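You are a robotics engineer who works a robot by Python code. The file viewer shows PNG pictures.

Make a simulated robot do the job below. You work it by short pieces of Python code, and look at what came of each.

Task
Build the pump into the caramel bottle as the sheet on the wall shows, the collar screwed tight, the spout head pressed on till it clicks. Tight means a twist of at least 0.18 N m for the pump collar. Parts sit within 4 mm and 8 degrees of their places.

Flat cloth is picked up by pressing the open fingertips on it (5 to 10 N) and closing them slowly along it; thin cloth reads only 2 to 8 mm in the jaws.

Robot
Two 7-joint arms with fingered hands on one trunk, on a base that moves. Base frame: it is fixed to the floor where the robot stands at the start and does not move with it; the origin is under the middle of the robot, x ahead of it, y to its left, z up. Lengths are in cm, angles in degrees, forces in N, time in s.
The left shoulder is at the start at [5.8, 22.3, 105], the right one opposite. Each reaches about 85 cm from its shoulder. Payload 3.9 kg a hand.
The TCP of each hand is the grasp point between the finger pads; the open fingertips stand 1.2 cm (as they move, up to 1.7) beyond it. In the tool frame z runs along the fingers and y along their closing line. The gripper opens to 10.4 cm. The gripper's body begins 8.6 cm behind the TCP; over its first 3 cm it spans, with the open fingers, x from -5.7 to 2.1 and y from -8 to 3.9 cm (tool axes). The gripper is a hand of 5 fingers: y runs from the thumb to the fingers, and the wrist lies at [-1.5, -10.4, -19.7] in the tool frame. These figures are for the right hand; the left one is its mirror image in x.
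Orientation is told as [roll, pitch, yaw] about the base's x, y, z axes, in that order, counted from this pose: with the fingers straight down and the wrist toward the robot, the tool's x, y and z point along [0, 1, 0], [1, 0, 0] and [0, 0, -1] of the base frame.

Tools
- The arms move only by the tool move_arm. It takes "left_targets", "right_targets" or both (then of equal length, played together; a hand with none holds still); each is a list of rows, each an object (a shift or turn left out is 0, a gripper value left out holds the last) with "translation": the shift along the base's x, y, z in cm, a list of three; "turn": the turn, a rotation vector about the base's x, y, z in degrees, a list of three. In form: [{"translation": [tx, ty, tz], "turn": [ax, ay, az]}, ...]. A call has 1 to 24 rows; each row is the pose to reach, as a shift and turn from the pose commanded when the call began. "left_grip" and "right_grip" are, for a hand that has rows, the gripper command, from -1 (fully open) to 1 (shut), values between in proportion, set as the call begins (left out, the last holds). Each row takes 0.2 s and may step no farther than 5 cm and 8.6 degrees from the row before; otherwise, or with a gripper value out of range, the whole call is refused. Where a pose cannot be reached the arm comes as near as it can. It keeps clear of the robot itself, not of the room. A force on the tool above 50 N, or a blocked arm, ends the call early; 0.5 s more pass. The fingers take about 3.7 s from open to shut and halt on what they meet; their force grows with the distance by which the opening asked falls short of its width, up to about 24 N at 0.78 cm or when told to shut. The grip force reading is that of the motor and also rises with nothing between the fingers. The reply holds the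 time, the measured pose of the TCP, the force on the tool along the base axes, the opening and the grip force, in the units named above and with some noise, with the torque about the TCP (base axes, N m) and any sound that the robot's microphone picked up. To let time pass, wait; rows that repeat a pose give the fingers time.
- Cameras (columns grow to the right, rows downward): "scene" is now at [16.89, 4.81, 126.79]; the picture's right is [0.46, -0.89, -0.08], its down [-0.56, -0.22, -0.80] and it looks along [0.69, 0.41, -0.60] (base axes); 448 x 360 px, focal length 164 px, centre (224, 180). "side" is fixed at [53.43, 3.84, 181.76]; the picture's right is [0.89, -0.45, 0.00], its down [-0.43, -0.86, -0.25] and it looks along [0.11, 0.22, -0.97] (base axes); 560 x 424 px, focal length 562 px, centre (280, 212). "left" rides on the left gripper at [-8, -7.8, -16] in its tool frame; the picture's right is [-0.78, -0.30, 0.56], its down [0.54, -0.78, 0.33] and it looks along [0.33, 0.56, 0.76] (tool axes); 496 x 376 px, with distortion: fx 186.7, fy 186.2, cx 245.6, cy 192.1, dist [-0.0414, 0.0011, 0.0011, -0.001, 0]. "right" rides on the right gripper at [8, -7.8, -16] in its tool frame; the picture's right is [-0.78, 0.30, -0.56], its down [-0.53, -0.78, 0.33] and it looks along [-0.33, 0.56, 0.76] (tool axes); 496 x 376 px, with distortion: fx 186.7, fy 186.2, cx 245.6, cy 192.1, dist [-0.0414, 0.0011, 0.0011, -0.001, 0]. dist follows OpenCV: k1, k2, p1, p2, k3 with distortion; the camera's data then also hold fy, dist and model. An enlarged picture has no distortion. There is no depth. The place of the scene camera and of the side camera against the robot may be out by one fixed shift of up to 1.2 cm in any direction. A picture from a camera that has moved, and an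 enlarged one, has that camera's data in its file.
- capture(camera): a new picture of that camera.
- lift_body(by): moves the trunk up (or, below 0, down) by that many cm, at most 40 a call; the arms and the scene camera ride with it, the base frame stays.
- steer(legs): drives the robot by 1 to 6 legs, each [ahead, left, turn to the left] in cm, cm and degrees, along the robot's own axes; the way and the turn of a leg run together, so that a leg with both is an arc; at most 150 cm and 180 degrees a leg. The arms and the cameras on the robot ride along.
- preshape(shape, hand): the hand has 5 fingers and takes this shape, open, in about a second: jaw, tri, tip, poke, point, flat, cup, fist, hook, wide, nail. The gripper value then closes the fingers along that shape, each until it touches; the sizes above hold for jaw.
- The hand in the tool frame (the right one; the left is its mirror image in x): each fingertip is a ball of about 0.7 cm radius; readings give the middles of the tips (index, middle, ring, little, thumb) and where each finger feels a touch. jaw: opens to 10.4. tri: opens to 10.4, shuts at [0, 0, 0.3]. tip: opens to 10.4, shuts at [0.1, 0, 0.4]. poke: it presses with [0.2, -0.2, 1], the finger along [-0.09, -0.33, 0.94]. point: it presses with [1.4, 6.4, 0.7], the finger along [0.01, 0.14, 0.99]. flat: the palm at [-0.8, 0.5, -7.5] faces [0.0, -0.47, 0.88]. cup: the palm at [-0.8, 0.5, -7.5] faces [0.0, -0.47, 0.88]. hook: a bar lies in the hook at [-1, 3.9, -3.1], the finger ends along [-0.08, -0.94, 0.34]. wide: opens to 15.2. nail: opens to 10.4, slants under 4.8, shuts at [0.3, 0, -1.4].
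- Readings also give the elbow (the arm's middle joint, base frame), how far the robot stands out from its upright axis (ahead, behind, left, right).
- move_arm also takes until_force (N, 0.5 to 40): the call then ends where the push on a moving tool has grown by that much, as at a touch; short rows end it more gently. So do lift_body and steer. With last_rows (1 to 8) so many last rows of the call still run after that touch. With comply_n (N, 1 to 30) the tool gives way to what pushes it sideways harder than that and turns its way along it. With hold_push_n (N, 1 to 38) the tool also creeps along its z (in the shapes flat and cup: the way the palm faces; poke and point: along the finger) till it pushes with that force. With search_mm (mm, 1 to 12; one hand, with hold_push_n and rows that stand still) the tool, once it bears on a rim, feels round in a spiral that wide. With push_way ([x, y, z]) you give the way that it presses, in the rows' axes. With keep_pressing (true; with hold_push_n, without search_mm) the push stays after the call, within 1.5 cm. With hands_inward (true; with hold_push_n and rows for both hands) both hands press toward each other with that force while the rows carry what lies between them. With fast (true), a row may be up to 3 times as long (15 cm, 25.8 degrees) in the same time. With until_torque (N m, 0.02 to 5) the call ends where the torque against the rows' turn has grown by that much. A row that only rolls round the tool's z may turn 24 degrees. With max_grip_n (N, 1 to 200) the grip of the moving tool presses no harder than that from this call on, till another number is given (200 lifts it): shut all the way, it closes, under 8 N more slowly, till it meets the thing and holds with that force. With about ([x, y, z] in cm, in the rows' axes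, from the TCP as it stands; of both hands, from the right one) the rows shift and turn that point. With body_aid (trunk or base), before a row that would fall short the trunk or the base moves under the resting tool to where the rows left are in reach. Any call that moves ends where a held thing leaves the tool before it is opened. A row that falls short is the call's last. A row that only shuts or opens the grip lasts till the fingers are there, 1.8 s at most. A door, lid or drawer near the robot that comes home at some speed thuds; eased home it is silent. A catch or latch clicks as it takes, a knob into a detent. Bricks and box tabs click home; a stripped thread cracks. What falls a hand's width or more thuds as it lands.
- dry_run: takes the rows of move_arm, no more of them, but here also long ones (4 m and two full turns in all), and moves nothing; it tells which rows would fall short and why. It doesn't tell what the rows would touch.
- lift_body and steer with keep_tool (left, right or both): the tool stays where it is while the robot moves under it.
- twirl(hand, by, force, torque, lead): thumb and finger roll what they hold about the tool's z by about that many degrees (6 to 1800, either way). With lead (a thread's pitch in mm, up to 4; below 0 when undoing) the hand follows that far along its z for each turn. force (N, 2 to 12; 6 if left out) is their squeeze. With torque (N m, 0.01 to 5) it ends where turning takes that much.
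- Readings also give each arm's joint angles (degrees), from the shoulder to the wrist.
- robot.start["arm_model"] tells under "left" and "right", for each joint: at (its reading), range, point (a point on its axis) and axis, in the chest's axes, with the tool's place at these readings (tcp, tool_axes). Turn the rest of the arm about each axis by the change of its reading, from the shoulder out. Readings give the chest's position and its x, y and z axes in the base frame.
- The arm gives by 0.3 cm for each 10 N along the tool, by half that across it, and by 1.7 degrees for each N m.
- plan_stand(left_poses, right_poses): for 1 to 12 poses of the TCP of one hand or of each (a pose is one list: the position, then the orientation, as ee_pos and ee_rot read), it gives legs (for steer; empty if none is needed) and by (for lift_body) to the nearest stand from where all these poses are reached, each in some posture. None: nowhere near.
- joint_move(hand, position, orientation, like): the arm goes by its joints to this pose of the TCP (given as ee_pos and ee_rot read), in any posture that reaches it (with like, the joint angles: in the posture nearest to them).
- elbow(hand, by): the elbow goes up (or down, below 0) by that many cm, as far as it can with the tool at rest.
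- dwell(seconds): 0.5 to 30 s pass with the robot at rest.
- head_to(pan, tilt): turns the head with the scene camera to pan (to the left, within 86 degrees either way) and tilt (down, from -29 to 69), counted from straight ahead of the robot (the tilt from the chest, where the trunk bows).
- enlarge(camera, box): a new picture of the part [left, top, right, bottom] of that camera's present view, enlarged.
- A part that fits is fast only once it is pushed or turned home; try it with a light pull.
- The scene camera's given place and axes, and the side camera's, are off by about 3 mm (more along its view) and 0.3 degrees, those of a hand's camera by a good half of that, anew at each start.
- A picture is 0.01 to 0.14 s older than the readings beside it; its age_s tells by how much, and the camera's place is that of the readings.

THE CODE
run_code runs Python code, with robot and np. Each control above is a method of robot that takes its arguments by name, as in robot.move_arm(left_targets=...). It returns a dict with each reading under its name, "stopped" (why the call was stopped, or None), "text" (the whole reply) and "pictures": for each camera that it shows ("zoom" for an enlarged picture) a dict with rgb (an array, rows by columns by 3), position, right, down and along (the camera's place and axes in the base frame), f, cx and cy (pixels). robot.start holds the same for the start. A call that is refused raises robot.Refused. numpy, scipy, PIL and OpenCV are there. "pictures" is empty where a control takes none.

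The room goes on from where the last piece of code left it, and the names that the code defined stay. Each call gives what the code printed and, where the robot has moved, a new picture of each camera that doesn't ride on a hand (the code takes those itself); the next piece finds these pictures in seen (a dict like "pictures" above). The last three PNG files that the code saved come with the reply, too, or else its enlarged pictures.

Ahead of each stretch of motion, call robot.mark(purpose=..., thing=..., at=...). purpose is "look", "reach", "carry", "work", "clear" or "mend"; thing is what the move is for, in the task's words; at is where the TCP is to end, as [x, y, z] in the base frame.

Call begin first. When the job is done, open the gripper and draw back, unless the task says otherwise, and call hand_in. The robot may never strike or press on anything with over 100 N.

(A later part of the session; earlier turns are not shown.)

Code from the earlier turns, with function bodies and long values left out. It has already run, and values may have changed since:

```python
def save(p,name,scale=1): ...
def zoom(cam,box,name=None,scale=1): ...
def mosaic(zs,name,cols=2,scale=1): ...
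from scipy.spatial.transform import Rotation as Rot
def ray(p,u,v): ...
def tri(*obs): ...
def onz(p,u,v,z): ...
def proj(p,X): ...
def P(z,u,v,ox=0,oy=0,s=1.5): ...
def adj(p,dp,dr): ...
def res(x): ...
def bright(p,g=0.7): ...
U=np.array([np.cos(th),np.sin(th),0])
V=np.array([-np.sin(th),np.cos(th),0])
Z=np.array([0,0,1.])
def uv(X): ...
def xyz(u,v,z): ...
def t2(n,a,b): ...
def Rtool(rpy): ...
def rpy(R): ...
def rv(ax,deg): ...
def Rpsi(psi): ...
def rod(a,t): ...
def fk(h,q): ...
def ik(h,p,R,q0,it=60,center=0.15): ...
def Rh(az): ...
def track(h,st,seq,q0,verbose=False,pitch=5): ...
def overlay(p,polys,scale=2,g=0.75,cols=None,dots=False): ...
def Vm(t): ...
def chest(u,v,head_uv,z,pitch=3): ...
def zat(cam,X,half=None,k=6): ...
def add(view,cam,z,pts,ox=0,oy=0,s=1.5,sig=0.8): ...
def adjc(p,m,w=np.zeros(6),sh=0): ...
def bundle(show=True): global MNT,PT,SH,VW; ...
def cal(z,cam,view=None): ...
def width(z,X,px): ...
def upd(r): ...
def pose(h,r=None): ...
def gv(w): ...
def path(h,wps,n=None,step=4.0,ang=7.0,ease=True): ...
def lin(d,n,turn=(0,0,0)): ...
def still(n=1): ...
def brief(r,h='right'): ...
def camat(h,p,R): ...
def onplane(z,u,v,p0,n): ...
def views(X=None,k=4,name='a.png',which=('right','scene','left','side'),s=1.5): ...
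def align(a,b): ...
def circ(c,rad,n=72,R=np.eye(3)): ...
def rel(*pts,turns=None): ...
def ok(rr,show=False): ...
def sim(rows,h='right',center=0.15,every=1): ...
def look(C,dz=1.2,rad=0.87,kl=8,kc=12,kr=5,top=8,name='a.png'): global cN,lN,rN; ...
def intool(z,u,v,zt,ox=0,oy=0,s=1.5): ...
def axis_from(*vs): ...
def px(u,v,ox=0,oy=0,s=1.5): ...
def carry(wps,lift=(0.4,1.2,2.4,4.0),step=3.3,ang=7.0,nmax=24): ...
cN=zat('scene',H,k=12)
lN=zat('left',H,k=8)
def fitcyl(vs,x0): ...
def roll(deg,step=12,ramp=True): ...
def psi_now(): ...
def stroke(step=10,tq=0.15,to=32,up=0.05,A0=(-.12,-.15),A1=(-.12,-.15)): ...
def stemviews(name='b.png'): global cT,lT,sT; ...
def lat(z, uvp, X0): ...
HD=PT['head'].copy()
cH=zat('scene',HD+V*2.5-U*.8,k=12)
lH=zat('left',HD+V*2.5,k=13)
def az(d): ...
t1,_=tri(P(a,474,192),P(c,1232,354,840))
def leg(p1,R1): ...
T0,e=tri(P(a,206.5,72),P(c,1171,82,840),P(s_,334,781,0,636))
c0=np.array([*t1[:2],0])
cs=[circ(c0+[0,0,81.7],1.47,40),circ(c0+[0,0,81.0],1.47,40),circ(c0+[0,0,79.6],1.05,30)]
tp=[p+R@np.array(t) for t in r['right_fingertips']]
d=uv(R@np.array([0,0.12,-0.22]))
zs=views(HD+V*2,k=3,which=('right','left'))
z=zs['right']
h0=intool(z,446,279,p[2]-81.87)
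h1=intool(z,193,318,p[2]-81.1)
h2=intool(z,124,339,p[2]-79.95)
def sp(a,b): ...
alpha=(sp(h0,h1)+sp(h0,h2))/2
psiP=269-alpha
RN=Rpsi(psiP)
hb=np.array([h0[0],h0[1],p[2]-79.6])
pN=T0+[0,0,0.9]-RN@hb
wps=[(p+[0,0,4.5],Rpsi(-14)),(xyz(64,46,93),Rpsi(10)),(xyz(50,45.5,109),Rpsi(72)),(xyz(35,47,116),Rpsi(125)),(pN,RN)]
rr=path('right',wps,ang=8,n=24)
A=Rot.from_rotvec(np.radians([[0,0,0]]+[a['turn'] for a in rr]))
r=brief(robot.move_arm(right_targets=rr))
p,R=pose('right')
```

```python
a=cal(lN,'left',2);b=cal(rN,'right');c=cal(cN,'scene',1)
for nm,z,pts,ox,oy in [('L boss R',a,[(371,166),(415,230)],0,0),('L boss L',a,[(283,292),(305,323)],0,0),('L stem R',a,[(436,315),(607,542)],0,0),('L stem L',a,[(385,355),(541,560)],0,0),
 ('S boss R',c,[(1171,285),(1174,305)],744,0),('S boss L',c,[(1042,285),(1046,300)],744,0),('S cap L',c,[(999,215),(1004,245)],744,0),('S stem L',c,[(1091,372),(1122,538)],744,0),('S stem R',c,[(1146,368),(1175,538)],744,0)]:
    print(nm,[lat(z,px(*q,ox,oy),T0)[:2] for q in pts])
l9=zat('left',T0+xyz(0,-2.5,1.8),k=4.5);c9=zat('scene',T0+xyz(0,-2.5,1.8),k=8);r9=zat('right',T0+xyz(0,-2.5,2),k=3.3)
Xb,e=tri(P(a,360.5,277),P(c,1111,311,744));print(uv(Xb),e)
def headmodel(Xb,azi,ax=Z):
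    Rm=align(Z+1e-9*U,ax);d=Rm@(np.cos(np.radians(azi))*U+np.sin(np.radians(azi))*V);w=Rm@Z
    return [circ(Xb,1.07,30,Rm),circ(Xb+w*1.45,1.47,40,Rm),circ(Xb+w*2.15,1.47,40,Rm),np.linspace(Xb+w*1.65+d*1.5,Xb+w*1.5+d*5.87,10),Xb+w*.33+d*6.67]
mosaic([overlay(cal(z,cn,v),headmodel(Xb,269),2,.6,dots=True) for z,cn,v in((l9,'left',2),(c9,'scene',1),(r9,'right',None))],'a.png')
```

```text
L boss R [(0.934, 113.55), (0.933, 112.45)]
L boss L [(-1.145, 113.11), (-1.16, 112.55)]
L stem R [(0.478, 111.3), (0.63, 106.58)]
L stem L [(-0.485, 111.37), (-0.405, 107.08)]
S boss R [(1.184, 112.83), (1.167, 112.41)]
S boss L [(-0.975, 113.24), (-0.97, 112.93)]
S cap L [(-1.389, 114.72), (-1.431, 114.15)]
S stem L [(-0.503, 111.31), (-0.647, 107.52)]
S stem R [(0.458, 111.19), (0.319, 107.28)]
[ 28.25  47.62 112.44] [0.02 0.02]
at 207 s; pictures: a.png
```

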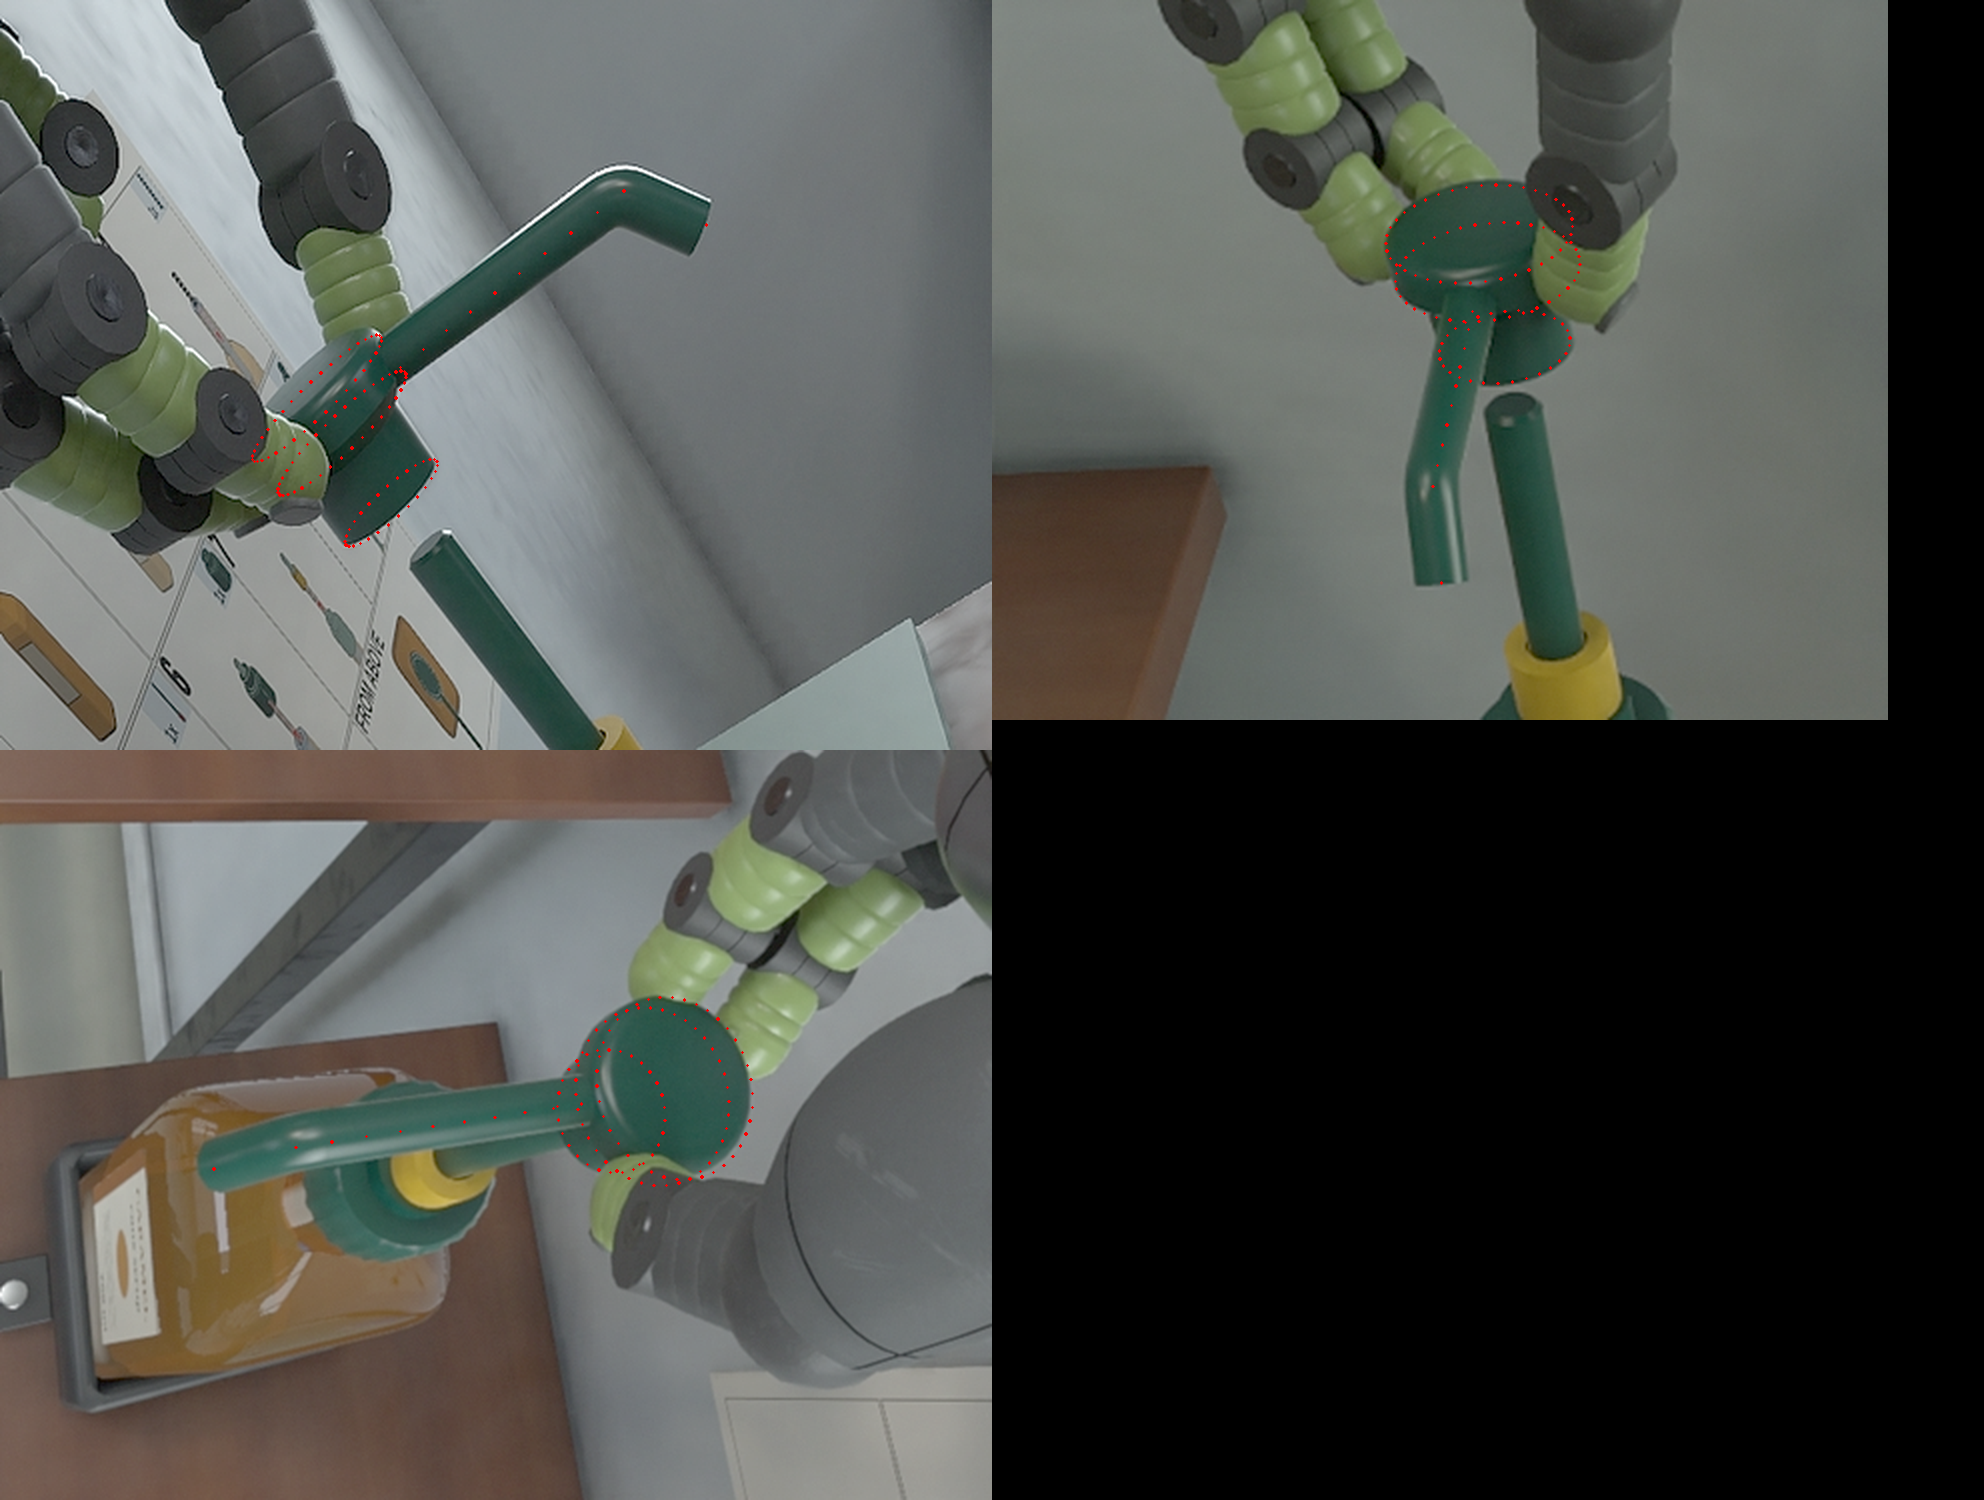

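```python
rr=rel(*[(-.09,-.14,-z) for z in (0.4,0.8,1.05,1.3,1.55,1.8,2.05,2.3,2.55)])
assert ok(rr)
r=brief(robot.move_arm(right_targets=rr,until_force=3))
p,R=pose('right');look(T0,dz=-1.5,rad=.4,kl=5,kc=8,kr=4,top=4)
```

```text
t 208.6 stop stopped in row 7 (right hand): the force on the tool changed by as much as was asked; the commanded pose now lies on the row's line, as far along as the tool got | uv [ 28.36  47.61 113.26] rot [0.3, 0.2, 121.8] F [ 0.24 -0.87 -1.4 ] M [-0.01, -0.02, -0.01] gap 1.88 grip 12.0
  tips [[0.91, 1.9, 0.46], [-0.83, 1.67, 0.36], [-2.46, -0.37, -6.54], [-3.77, -0.45, -7.12], [0.0, -1.86, 0.3]] q [117.4, 19.5, -91.3, 88.6, -80.4, 62.6, -157.3] elbow [ 65.84  32.4  128.41] chest z 115.75
  >> right_touch: [[0.72, 1.47, 0.46], [-0.59, 1.28, 0.52], -, -, [0.04, -1.43, 0.33]]
  >> right joints allow a turn about the tool's z of: [120.0, -10.0]
  >> stopped in row 7 (right hand): the force on the tool changed by as much as was asked; the commanded pose now lies on the row's line, as far along as the tool got
at 209 s; pictures: scene, side, a.png
```

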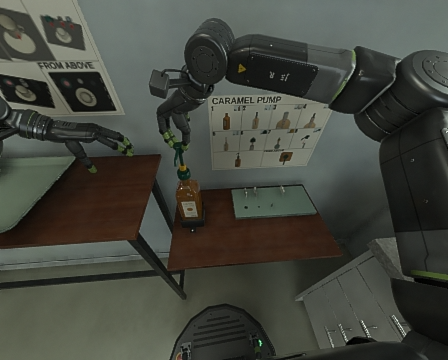

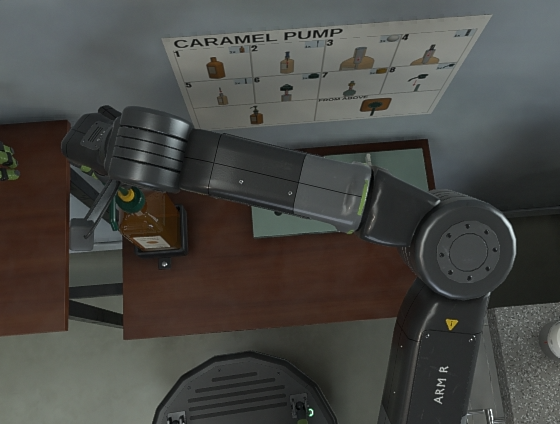

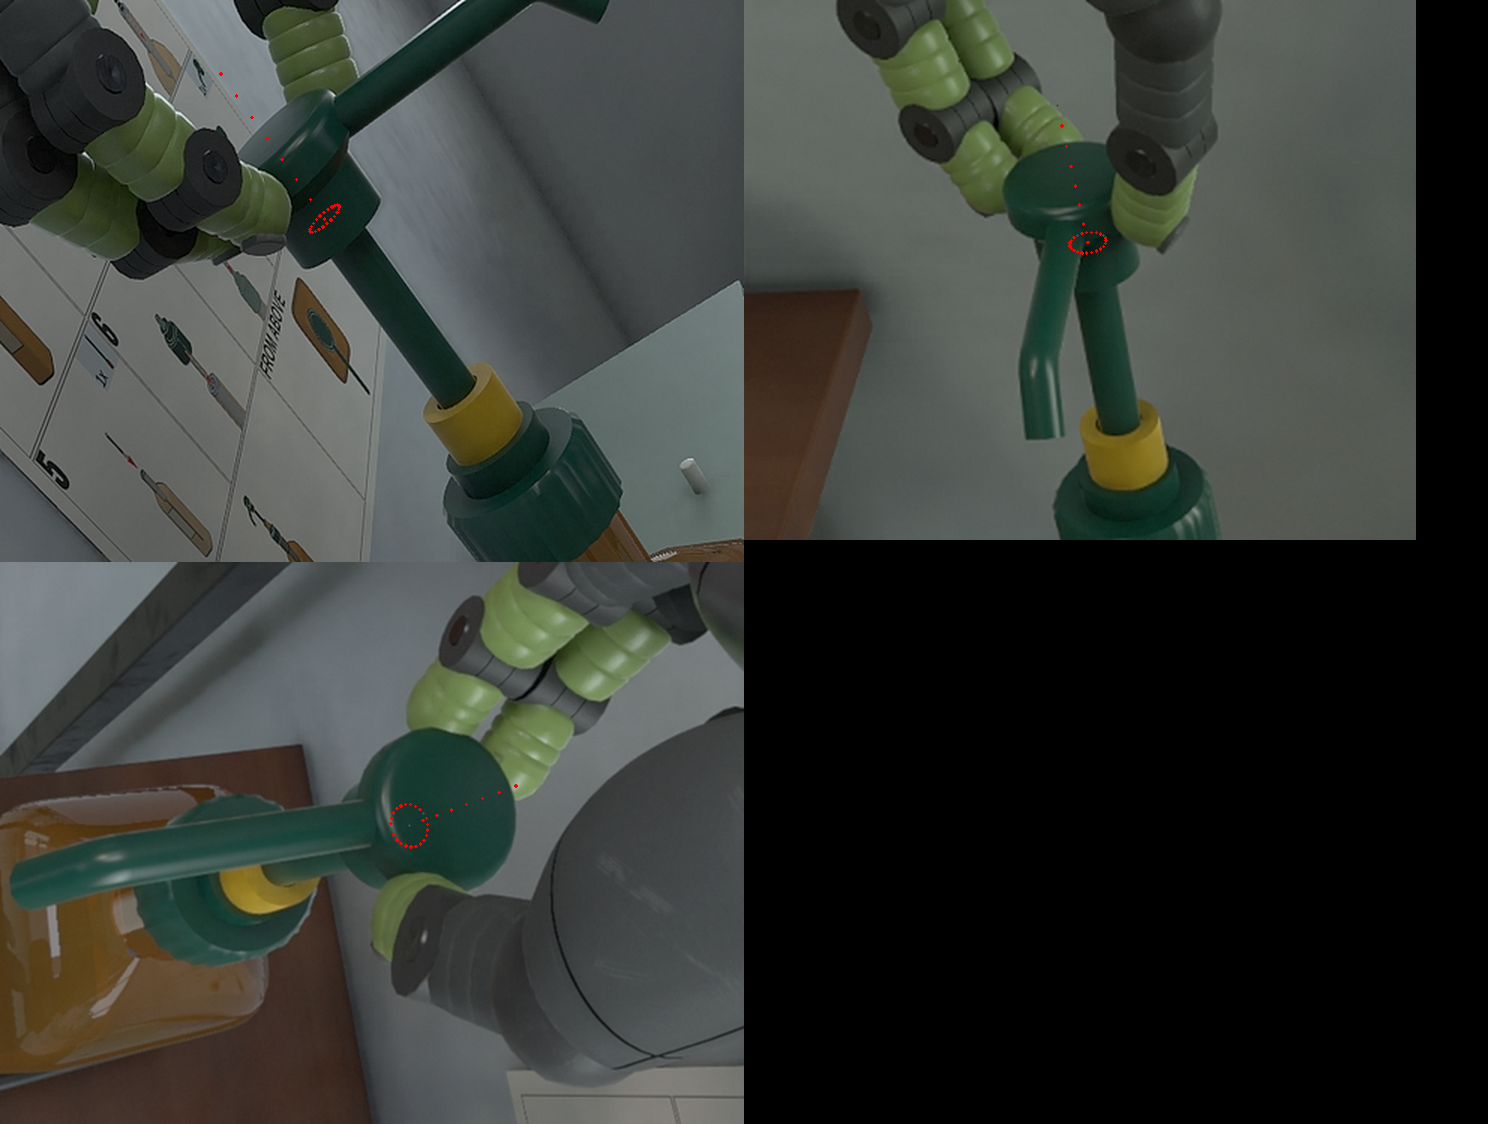

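```python
robot.mark(purpose='work',thing='spout head',at=list(p-[0,0,1.0]))
rr=rel(*[(-.12*min(1,z/.3),-.1*min(1,z/.3),-z) for z in np.arange(.1,1.65,.1)])
r=brief(robot.move_arm(right_targets=rr,until_force=14,right_grip=1,max_grip_n=20))
p,R=pose('right');look(T0,dz=-1.5,rad=.4,kl=5,kc=8,kr=4,top=4)
```

```text
t 212.0 stop None | uv [ 28.07  47.59 112.42] rot [0.0, -0.2, 121.6] F [-0.04  1.17 11.7 ] M [0.0, -0.01, 0.01] gap 1.84 grip 20.2
  tips [[0.97, 1.67, 0.4], [-0.9, 1.65, 0.45], [-2.46, -0.37, -6.54], [-3.77, -0.45, -7.12], [-0.22, -1.73, 0.33]] q [116.6, 19.4, -91.8, 89.4, -81.9, 61.5, -156.3] elbow [ 65.85  32.55 128.25] chest z 115.68
  >> right_touch: [[0.85, 1.35, 0.55], [-0.61, 1.24, 0.42], -, -, [-0.14, -1.38, 0.4]]
  >> right joints allow a turn about the tool's z of: [130.0, -10.0]
  >> heard: snap
at 212 s; pictures: scene, side, a.png
```

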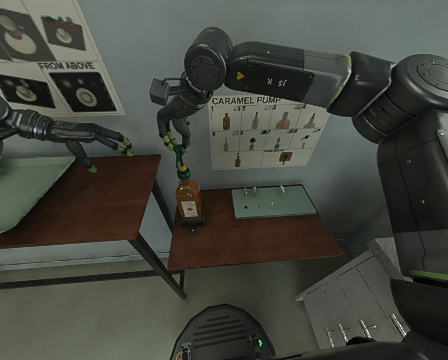

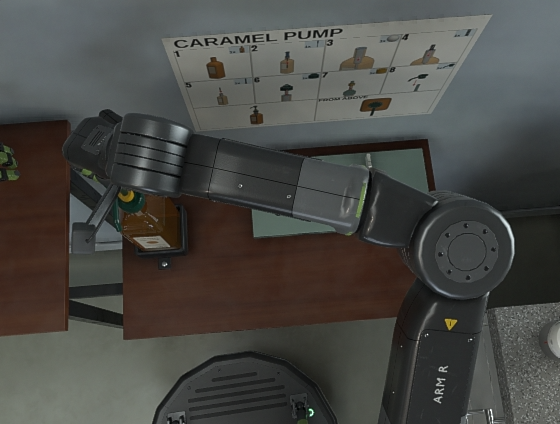

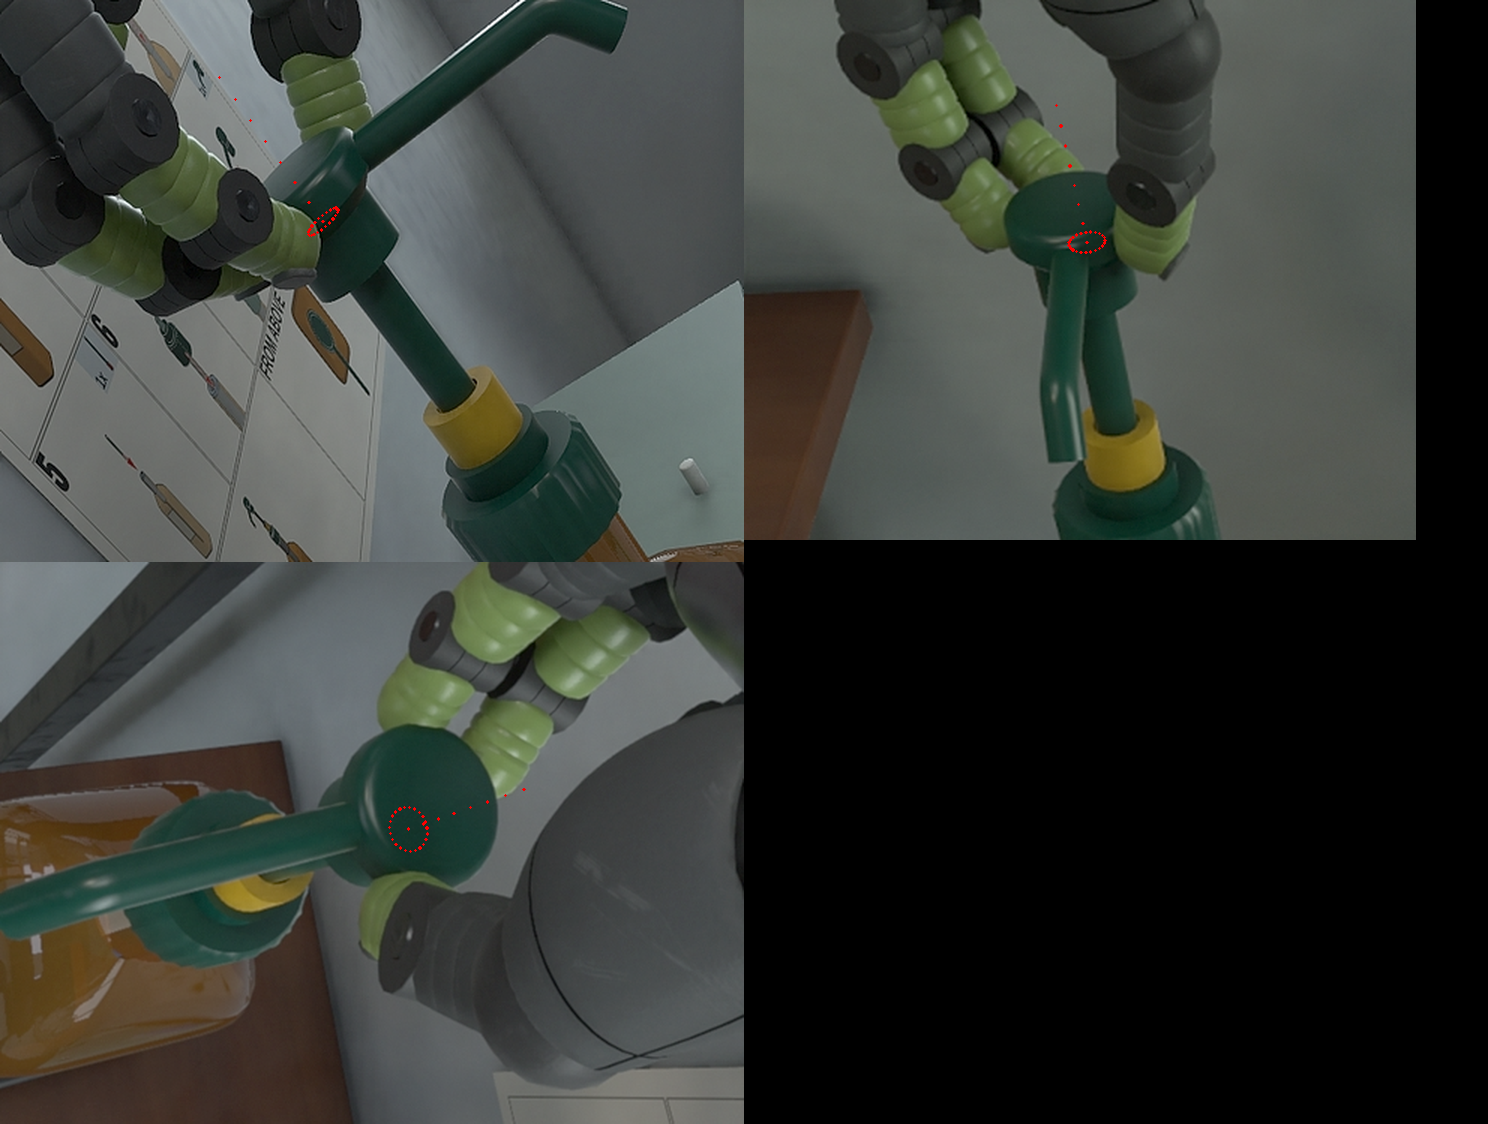

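```python
Xb=xyz(28.1,47.5,110.15)
Cc=Xb+xyz(0,-3,1)
zs={}
zs['side']=cal(zat('side',Cc,k=5),'side',0)
zs['scene']=cal(zat('scene',Cc,k=6),'scene',1)
zs['left']=cal(zat('left',Cc,k=4),'left',2)
zs['right']=cal(zat('right',Cc,k=3),'right')
mosaic([overlay(z,headmodel(Xb,269),1.5,dots=True) for z in zs.values()],'a.png',2)
for k,z in zs.items(): print(k,z['rgb'].shape,uv(z['position']))
```

```text
side (424, 560, 3) [ 48.15  22.99 182.69]
scene (360, 448, 3) [ 37.16   9.61 137.3 ]
left (375, 496, 3) [ -1.85  38.48 120.1 ]
right (375, 496, 3) [ 29.6   36.42 128.52]
at 212 s; pictures: a.png
```

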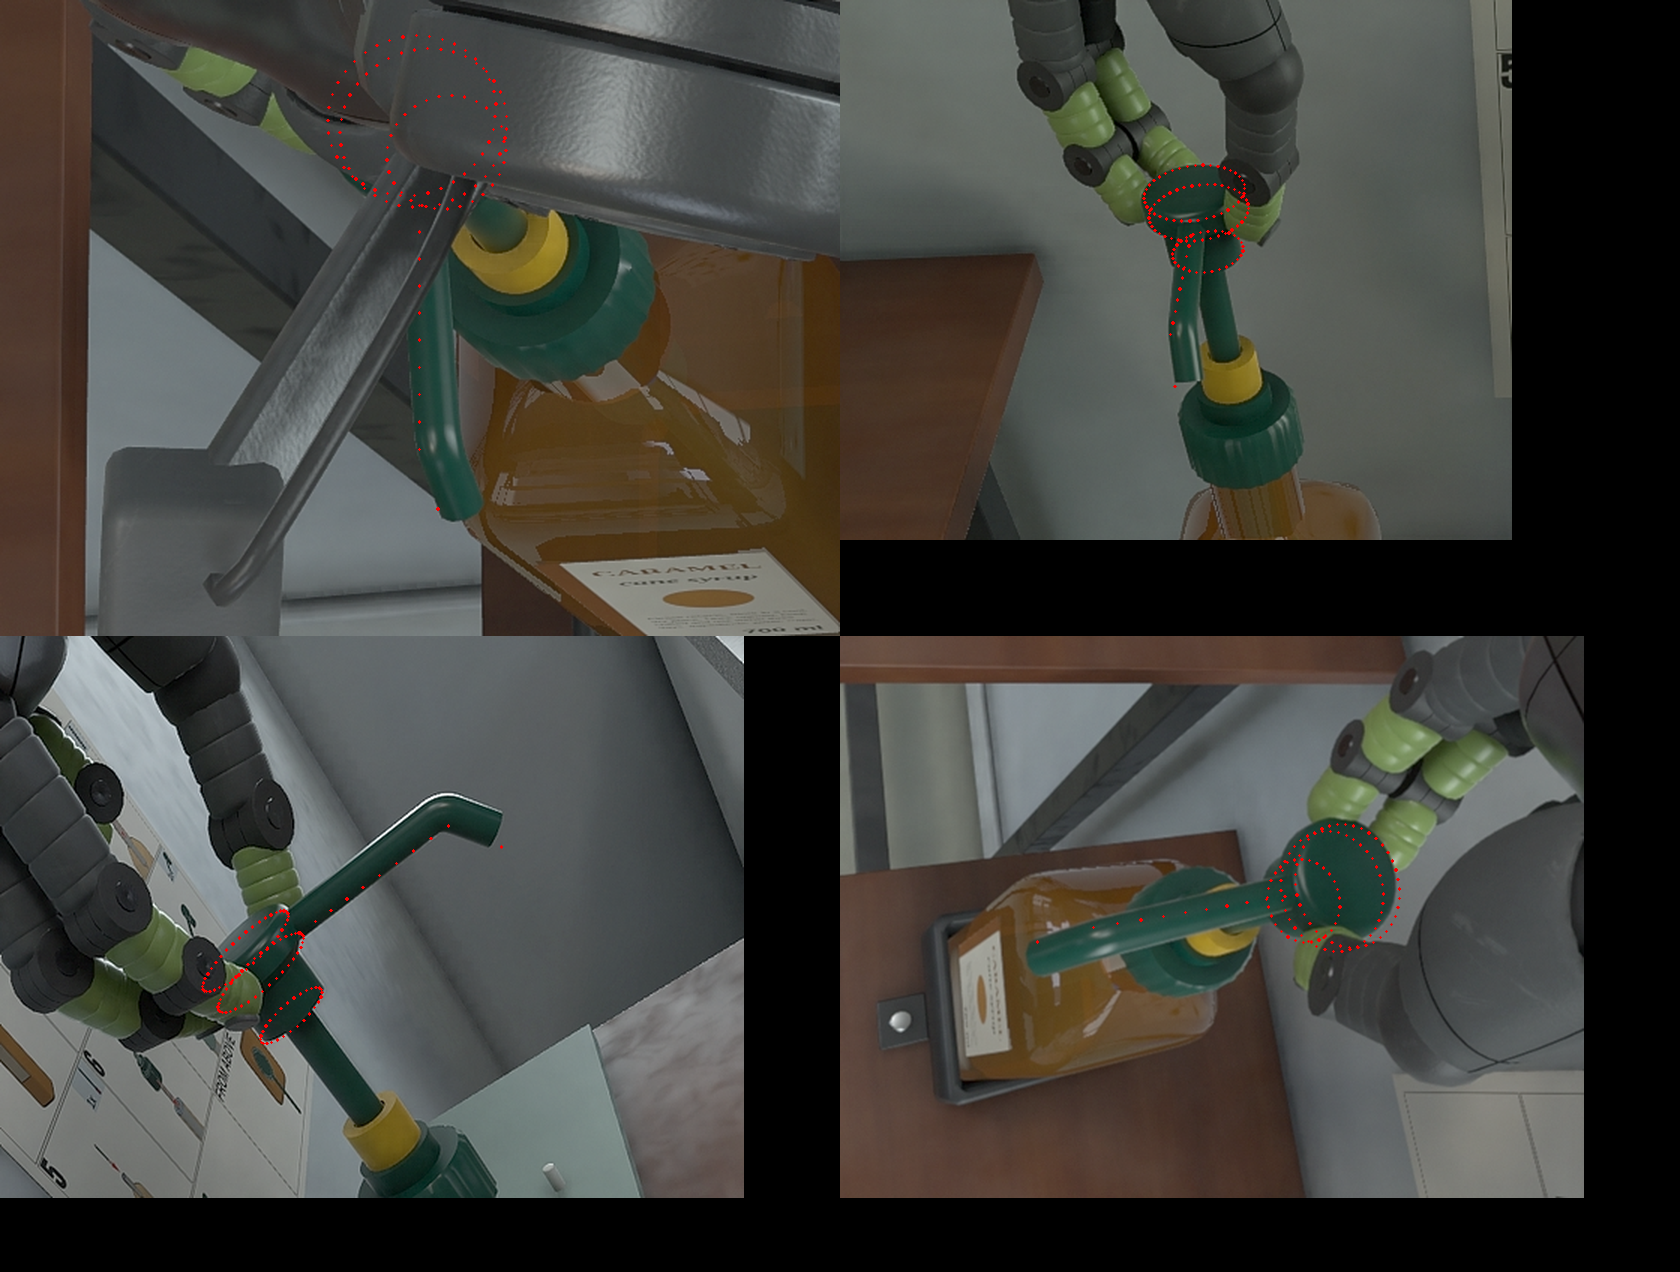

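```python
tip=tri(P(zs['side'],460,510),P(zs['scene'],1187,381,840),P(zs['left'],497,830,0,636),P(zs['right'],1042,957,840,636))
print(tip)
cap=tri(P(zs['scene'],1192,192,840),P(zs['left'],246,947,0,636),P(zs['right'],1341,879,840,636))
print(cap)
```

```text
(array([ 41.56,  27.19, 110.73]), array([0.07, 0.02, 0.02, 0.07]))
(array([ 43.67,  33.42, 112.38]), array([0.07, 0.03, 0.09]))
at 212 s; pictures: none, as the robot has not moved
```

```python
print(uv(tip[0]),uv(cap[0]),az(tip[0]-cap[0]))
# spout centre line in single views
a=onz(*P(zs['side'],430,310),111.85);b=onz(*P(zs['side'],438,435),111.85);print('side',az(b-a))
a=onz(*P(zs['right'],1270,899,840,636),111.85);b=onz(*P(zs['right'],1100,937,840,636),111.85);print('right',az(b-a))
a=onz(*P(zs['scene'],1190,230,840),111.85);b=onz(*P(zs['scene'],1183,330,840),111.85);print('scene',az(b-a))
# label top edge in side / right views
for zz in (88,90,92):
    a=onz(*P(zs['side'],561,563),zz);b=onz(*P(zs['side'],765,549),zz);print('label side',az(b-a),uv(a),uv(b))
    a=onz(*P(zs['right'],997,931,840,636),zz);b=onz(*P(zs['right'],1013,1049,840,636),zz);print('label right',az(b-a),uv(a),uv(b))
```

```text
[ 28.37  40.77 110.73] [ 28.    47.33 112.38] 273.2582501545646
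side 273.02214716266576
right 272.2254926951248
scene 274.38374764252745
label side 359.3514057358456 [24.5  44.89 88.  ] [29.17 44.83 88.  ]
label right 1.4910597310720133 [25.16 44.65 88.  ] [30.34 44.79 88.  ]
label side 359.35140573584573 [25.   44.42 90.  ] [29.57 44.37 90.  ]
label right 1.4910597310720113 [25.38 44.25 90.  ] [30.31 44.38 90.  ]
label side 359.3514057358456 [25.5  43.96 92.  ] [29.97 43.91 92.  ]
label right 1.491059731072006 [25.6  43.84 92.  ] [30.27 43.96 92.  ]
at 212 s; pictures: none, as the robot has not moved
```

```python
p,R=pose('right')
robot.mark(purpose='work',thing='spout head',at=[float(x) for x in p+[0,0,0.3]])
r=brief(robot.move_arm(right_targets=rel((0,0,0.15),(0,0,0.3),(0,0,0.42),turns=[(0,0,-1.2),(0,0,-2.7),(0,0,-3.7)])))
```

```text
t 212.9 stop None | uv [ 28.07  47.53 112.46] rot [-0.1, 0.1, 118.0] F [0.51 1.93 5.8 ] M [-0.04, 0.05, -0.01] gap 1.84 grip 20.0
  tips [[0.97, 1.67, 0.4], [-0.9, 1.59, 0.3], [-2.46, -0.37, -6.54], [-3.77, -0.45, -7.12], [-0.08, -1.81, 0.37]] q [117.8, 19.1, -92.8, 90.4, -83.6, 61.9, -151.2] elbow [ 65.98  32.29 128.65] chest z 115.67
  >> right_touch: [[0.79, 1.47, 0.49], [-0.55, 1.21, 0.4], -, -, [0.01, -1.41, 0.32]]
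  >> right joints allow a turn about the tool's z of: [120.0, -10.0]
at 213 s; pictures: scene, side
```

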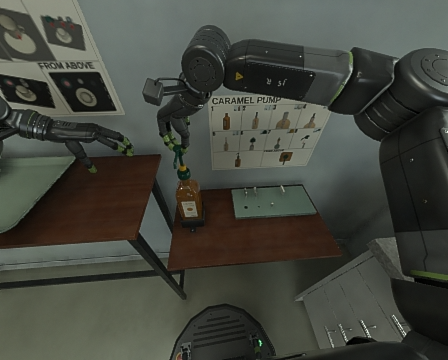

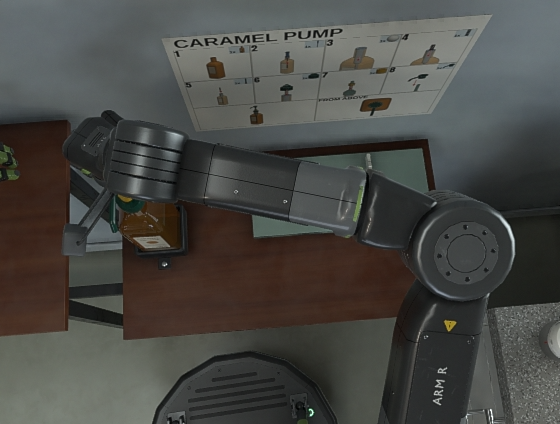

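```python
r=brief(robot.move_arm(right_targets=rel((0,0,0.2),(0,0,0.4),(0,0,0.57),(0,0,0.7))))
def four(Xb,azi=269.5):
    global zs
    Cc=Xb+xyz(0,-3,1);zs={}
    zs['side']=cal(zat('side',Cc,k=5),'side',0)
    zs['scene']=cal(zat('scene',Cc-[0,0,2],k=8),'scene',1)
    zs['left']=cal(zat('left',Cc-[0,0,2],k=4),'left',2)
    zs['right']=cal(zat('right',Cc,k=3),'right')
    mosaic([overlay(z,headmodel(Xb,azi),1.5,dots=True) for z in zs.values()],'a.png',2)
four(xyz(28.0,47.35,110.2))
```

```text
t 213.9 stop None | uv [ 28.22  47.52 112.51] rot [-0.1, 0.4, 118.0] F [-0.8  -0.43 -2.6 ] M [-0.02, -0.02, -0.02] gap 1.77 grip 20.5
  tips [[1.01, 1.81, 0.38], [-0.91, 1.47, 0.27], [-2.46, -0.37, -6.54], [-3.77, -0.45, -7.12], [0.28, -1.91, 0.29]] q [118.0, 19.1, -92.6, 90.2, -83.2, 62.4, -151.5] elbow [ 65.98  32.29 128.65] chest z 115.61
  >> right_touch: [[0.8, 1.36, 0.54], [-0.58, 1.09, 0.43], -, -, [0.16, -1.39, 0.38]]
  >> right joints allow a turn about the tool's z of: [120.0, -10.0]
at 214 s; pictures: scene, side, a.png
```

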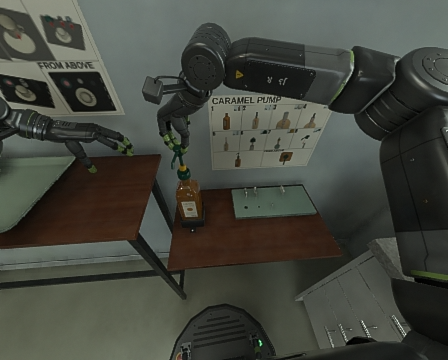

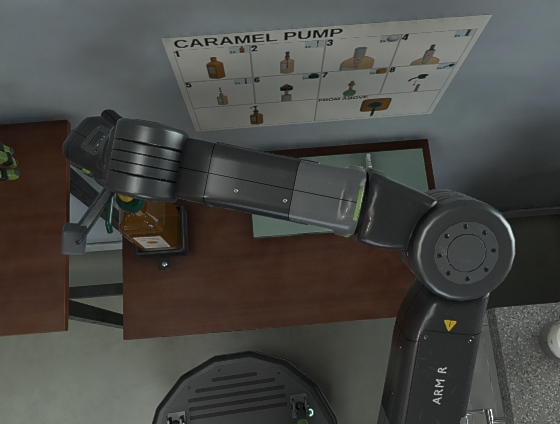

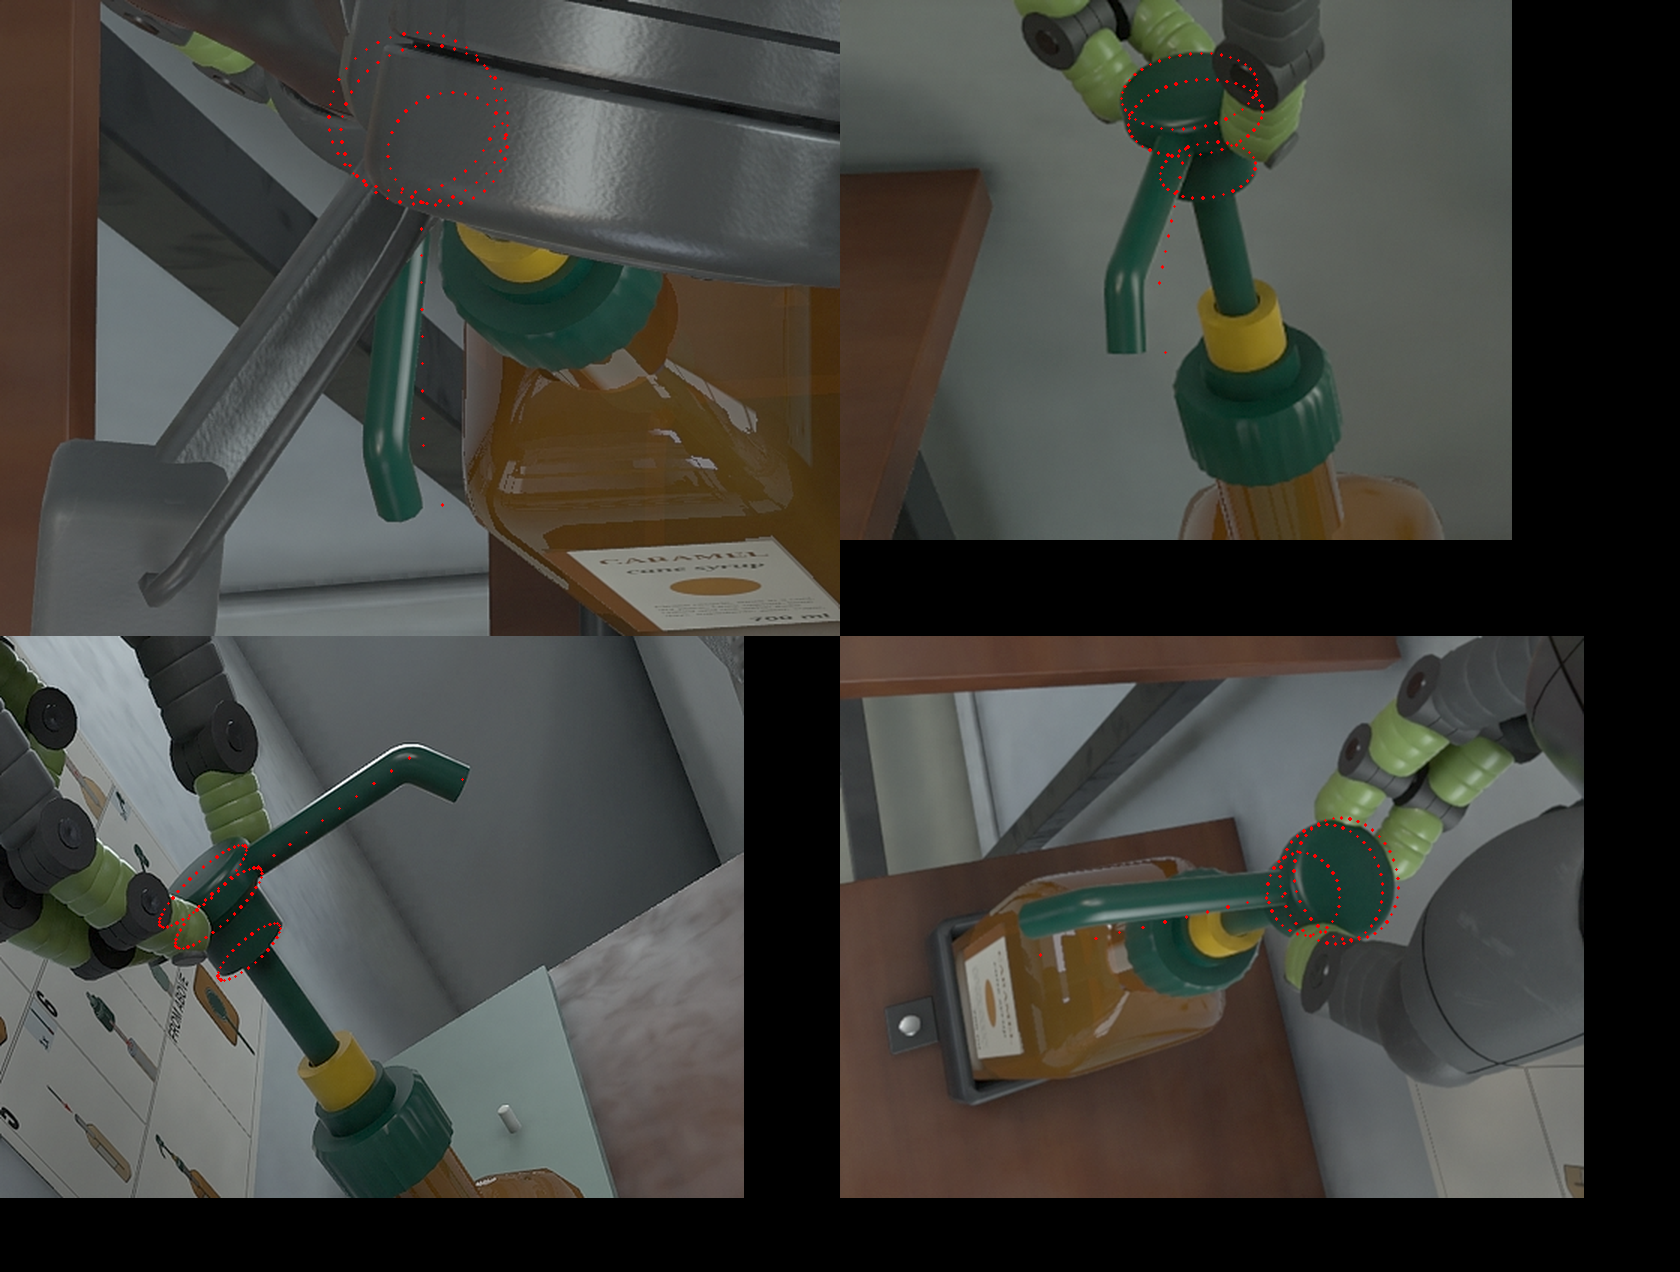

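```python
tip=tri(P(zs['side'],401,511),P(zs['scene'],1127,352,840),P(zs['left'],462,785,0,636),P(zs['right'],1034,920,840,636))
cap=tri(P(zs['scene'],1189,88,840),P(zs['left'],205,884,0,636),P(zs['right'],1341,876,840,636))
print(uv(tip[0]),tip[1],uv(cap[0]),cap[1],az(tip[0]-cap[0]))
a=onz(*P(zs['side'],398,330),111.85);b=onz(*P(zs['side'],386,435),111.85);print('side',az(b-a))
a=onz(*P(zs['right'],1270,891,840,636),111.85);b=onz(*P(zs['right'],1095,905,840,636),111.85);print('right',az(b-a))
a=onz(*P(zs['side'],567,551),90);b=onz(*P(zs['side'],772,537),90);print('label side',az(b-a),uv(a),uv(b))
```

```text
[ 27.22  40.65 110.64] [0.04 0.03 0.05 0.  ] [ 27.96  47.22 112.39] [0.1  0.03 0.09] 263.5389203040221
side 263.33634787336547
right 262.1526074813941
label side 359.33179812892973 [24.98 44.43 90.  ] [29.58 44.37 90.  ]
at 214 s; pictures: none, as the robot has not moved
```

```python
p,R=pose('right')
robot.mark(purpose='work',thing='spout head',at=[float(x) for x in p+[0,0,-0.1]])
r=brief(robot.move_arm(right_targets=rel((-0.02,0,-0.08),(-0.04,0,-0.16),(-0.05,0,-0.2),turns=[(0,0,1.5),(0,0,3.6),(0,0,5.0)])))
four(xyz(28.0,47.3,110.2))
```

```text
t 216.0 stop None | uv [ 28.21  47.55 112.53] rot [0.1, 0.1, 123.2] F [-1.24 -0.39  0.6 ] M [0.03, 0.06, 0.02] gap 1.64 grip 20.5
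  tips [[0.9, 1.81, 0.44], [-0.92, 1.6, 0.33], [-2.46, -0.37, -6.54], [-3.77, -0.45, -7.12], [0.07, -1.76, 0.31]] q [116.2, 19.5, -90.9, 88.9, -80.9, 62.2, -158.7] elbow [ 66.08  32.64 127.64] chest z 115.62
  >> right_touch: [[0.77, 1.39, 0.5], [-0.58, 1.2, 0.4], -, -, [0.06, -1.38, 0.37]]
  >> right joints allow a turn about the tool's z of: [130.0, -10.0]
at 216 s; pictures: scene, side, a.png
```

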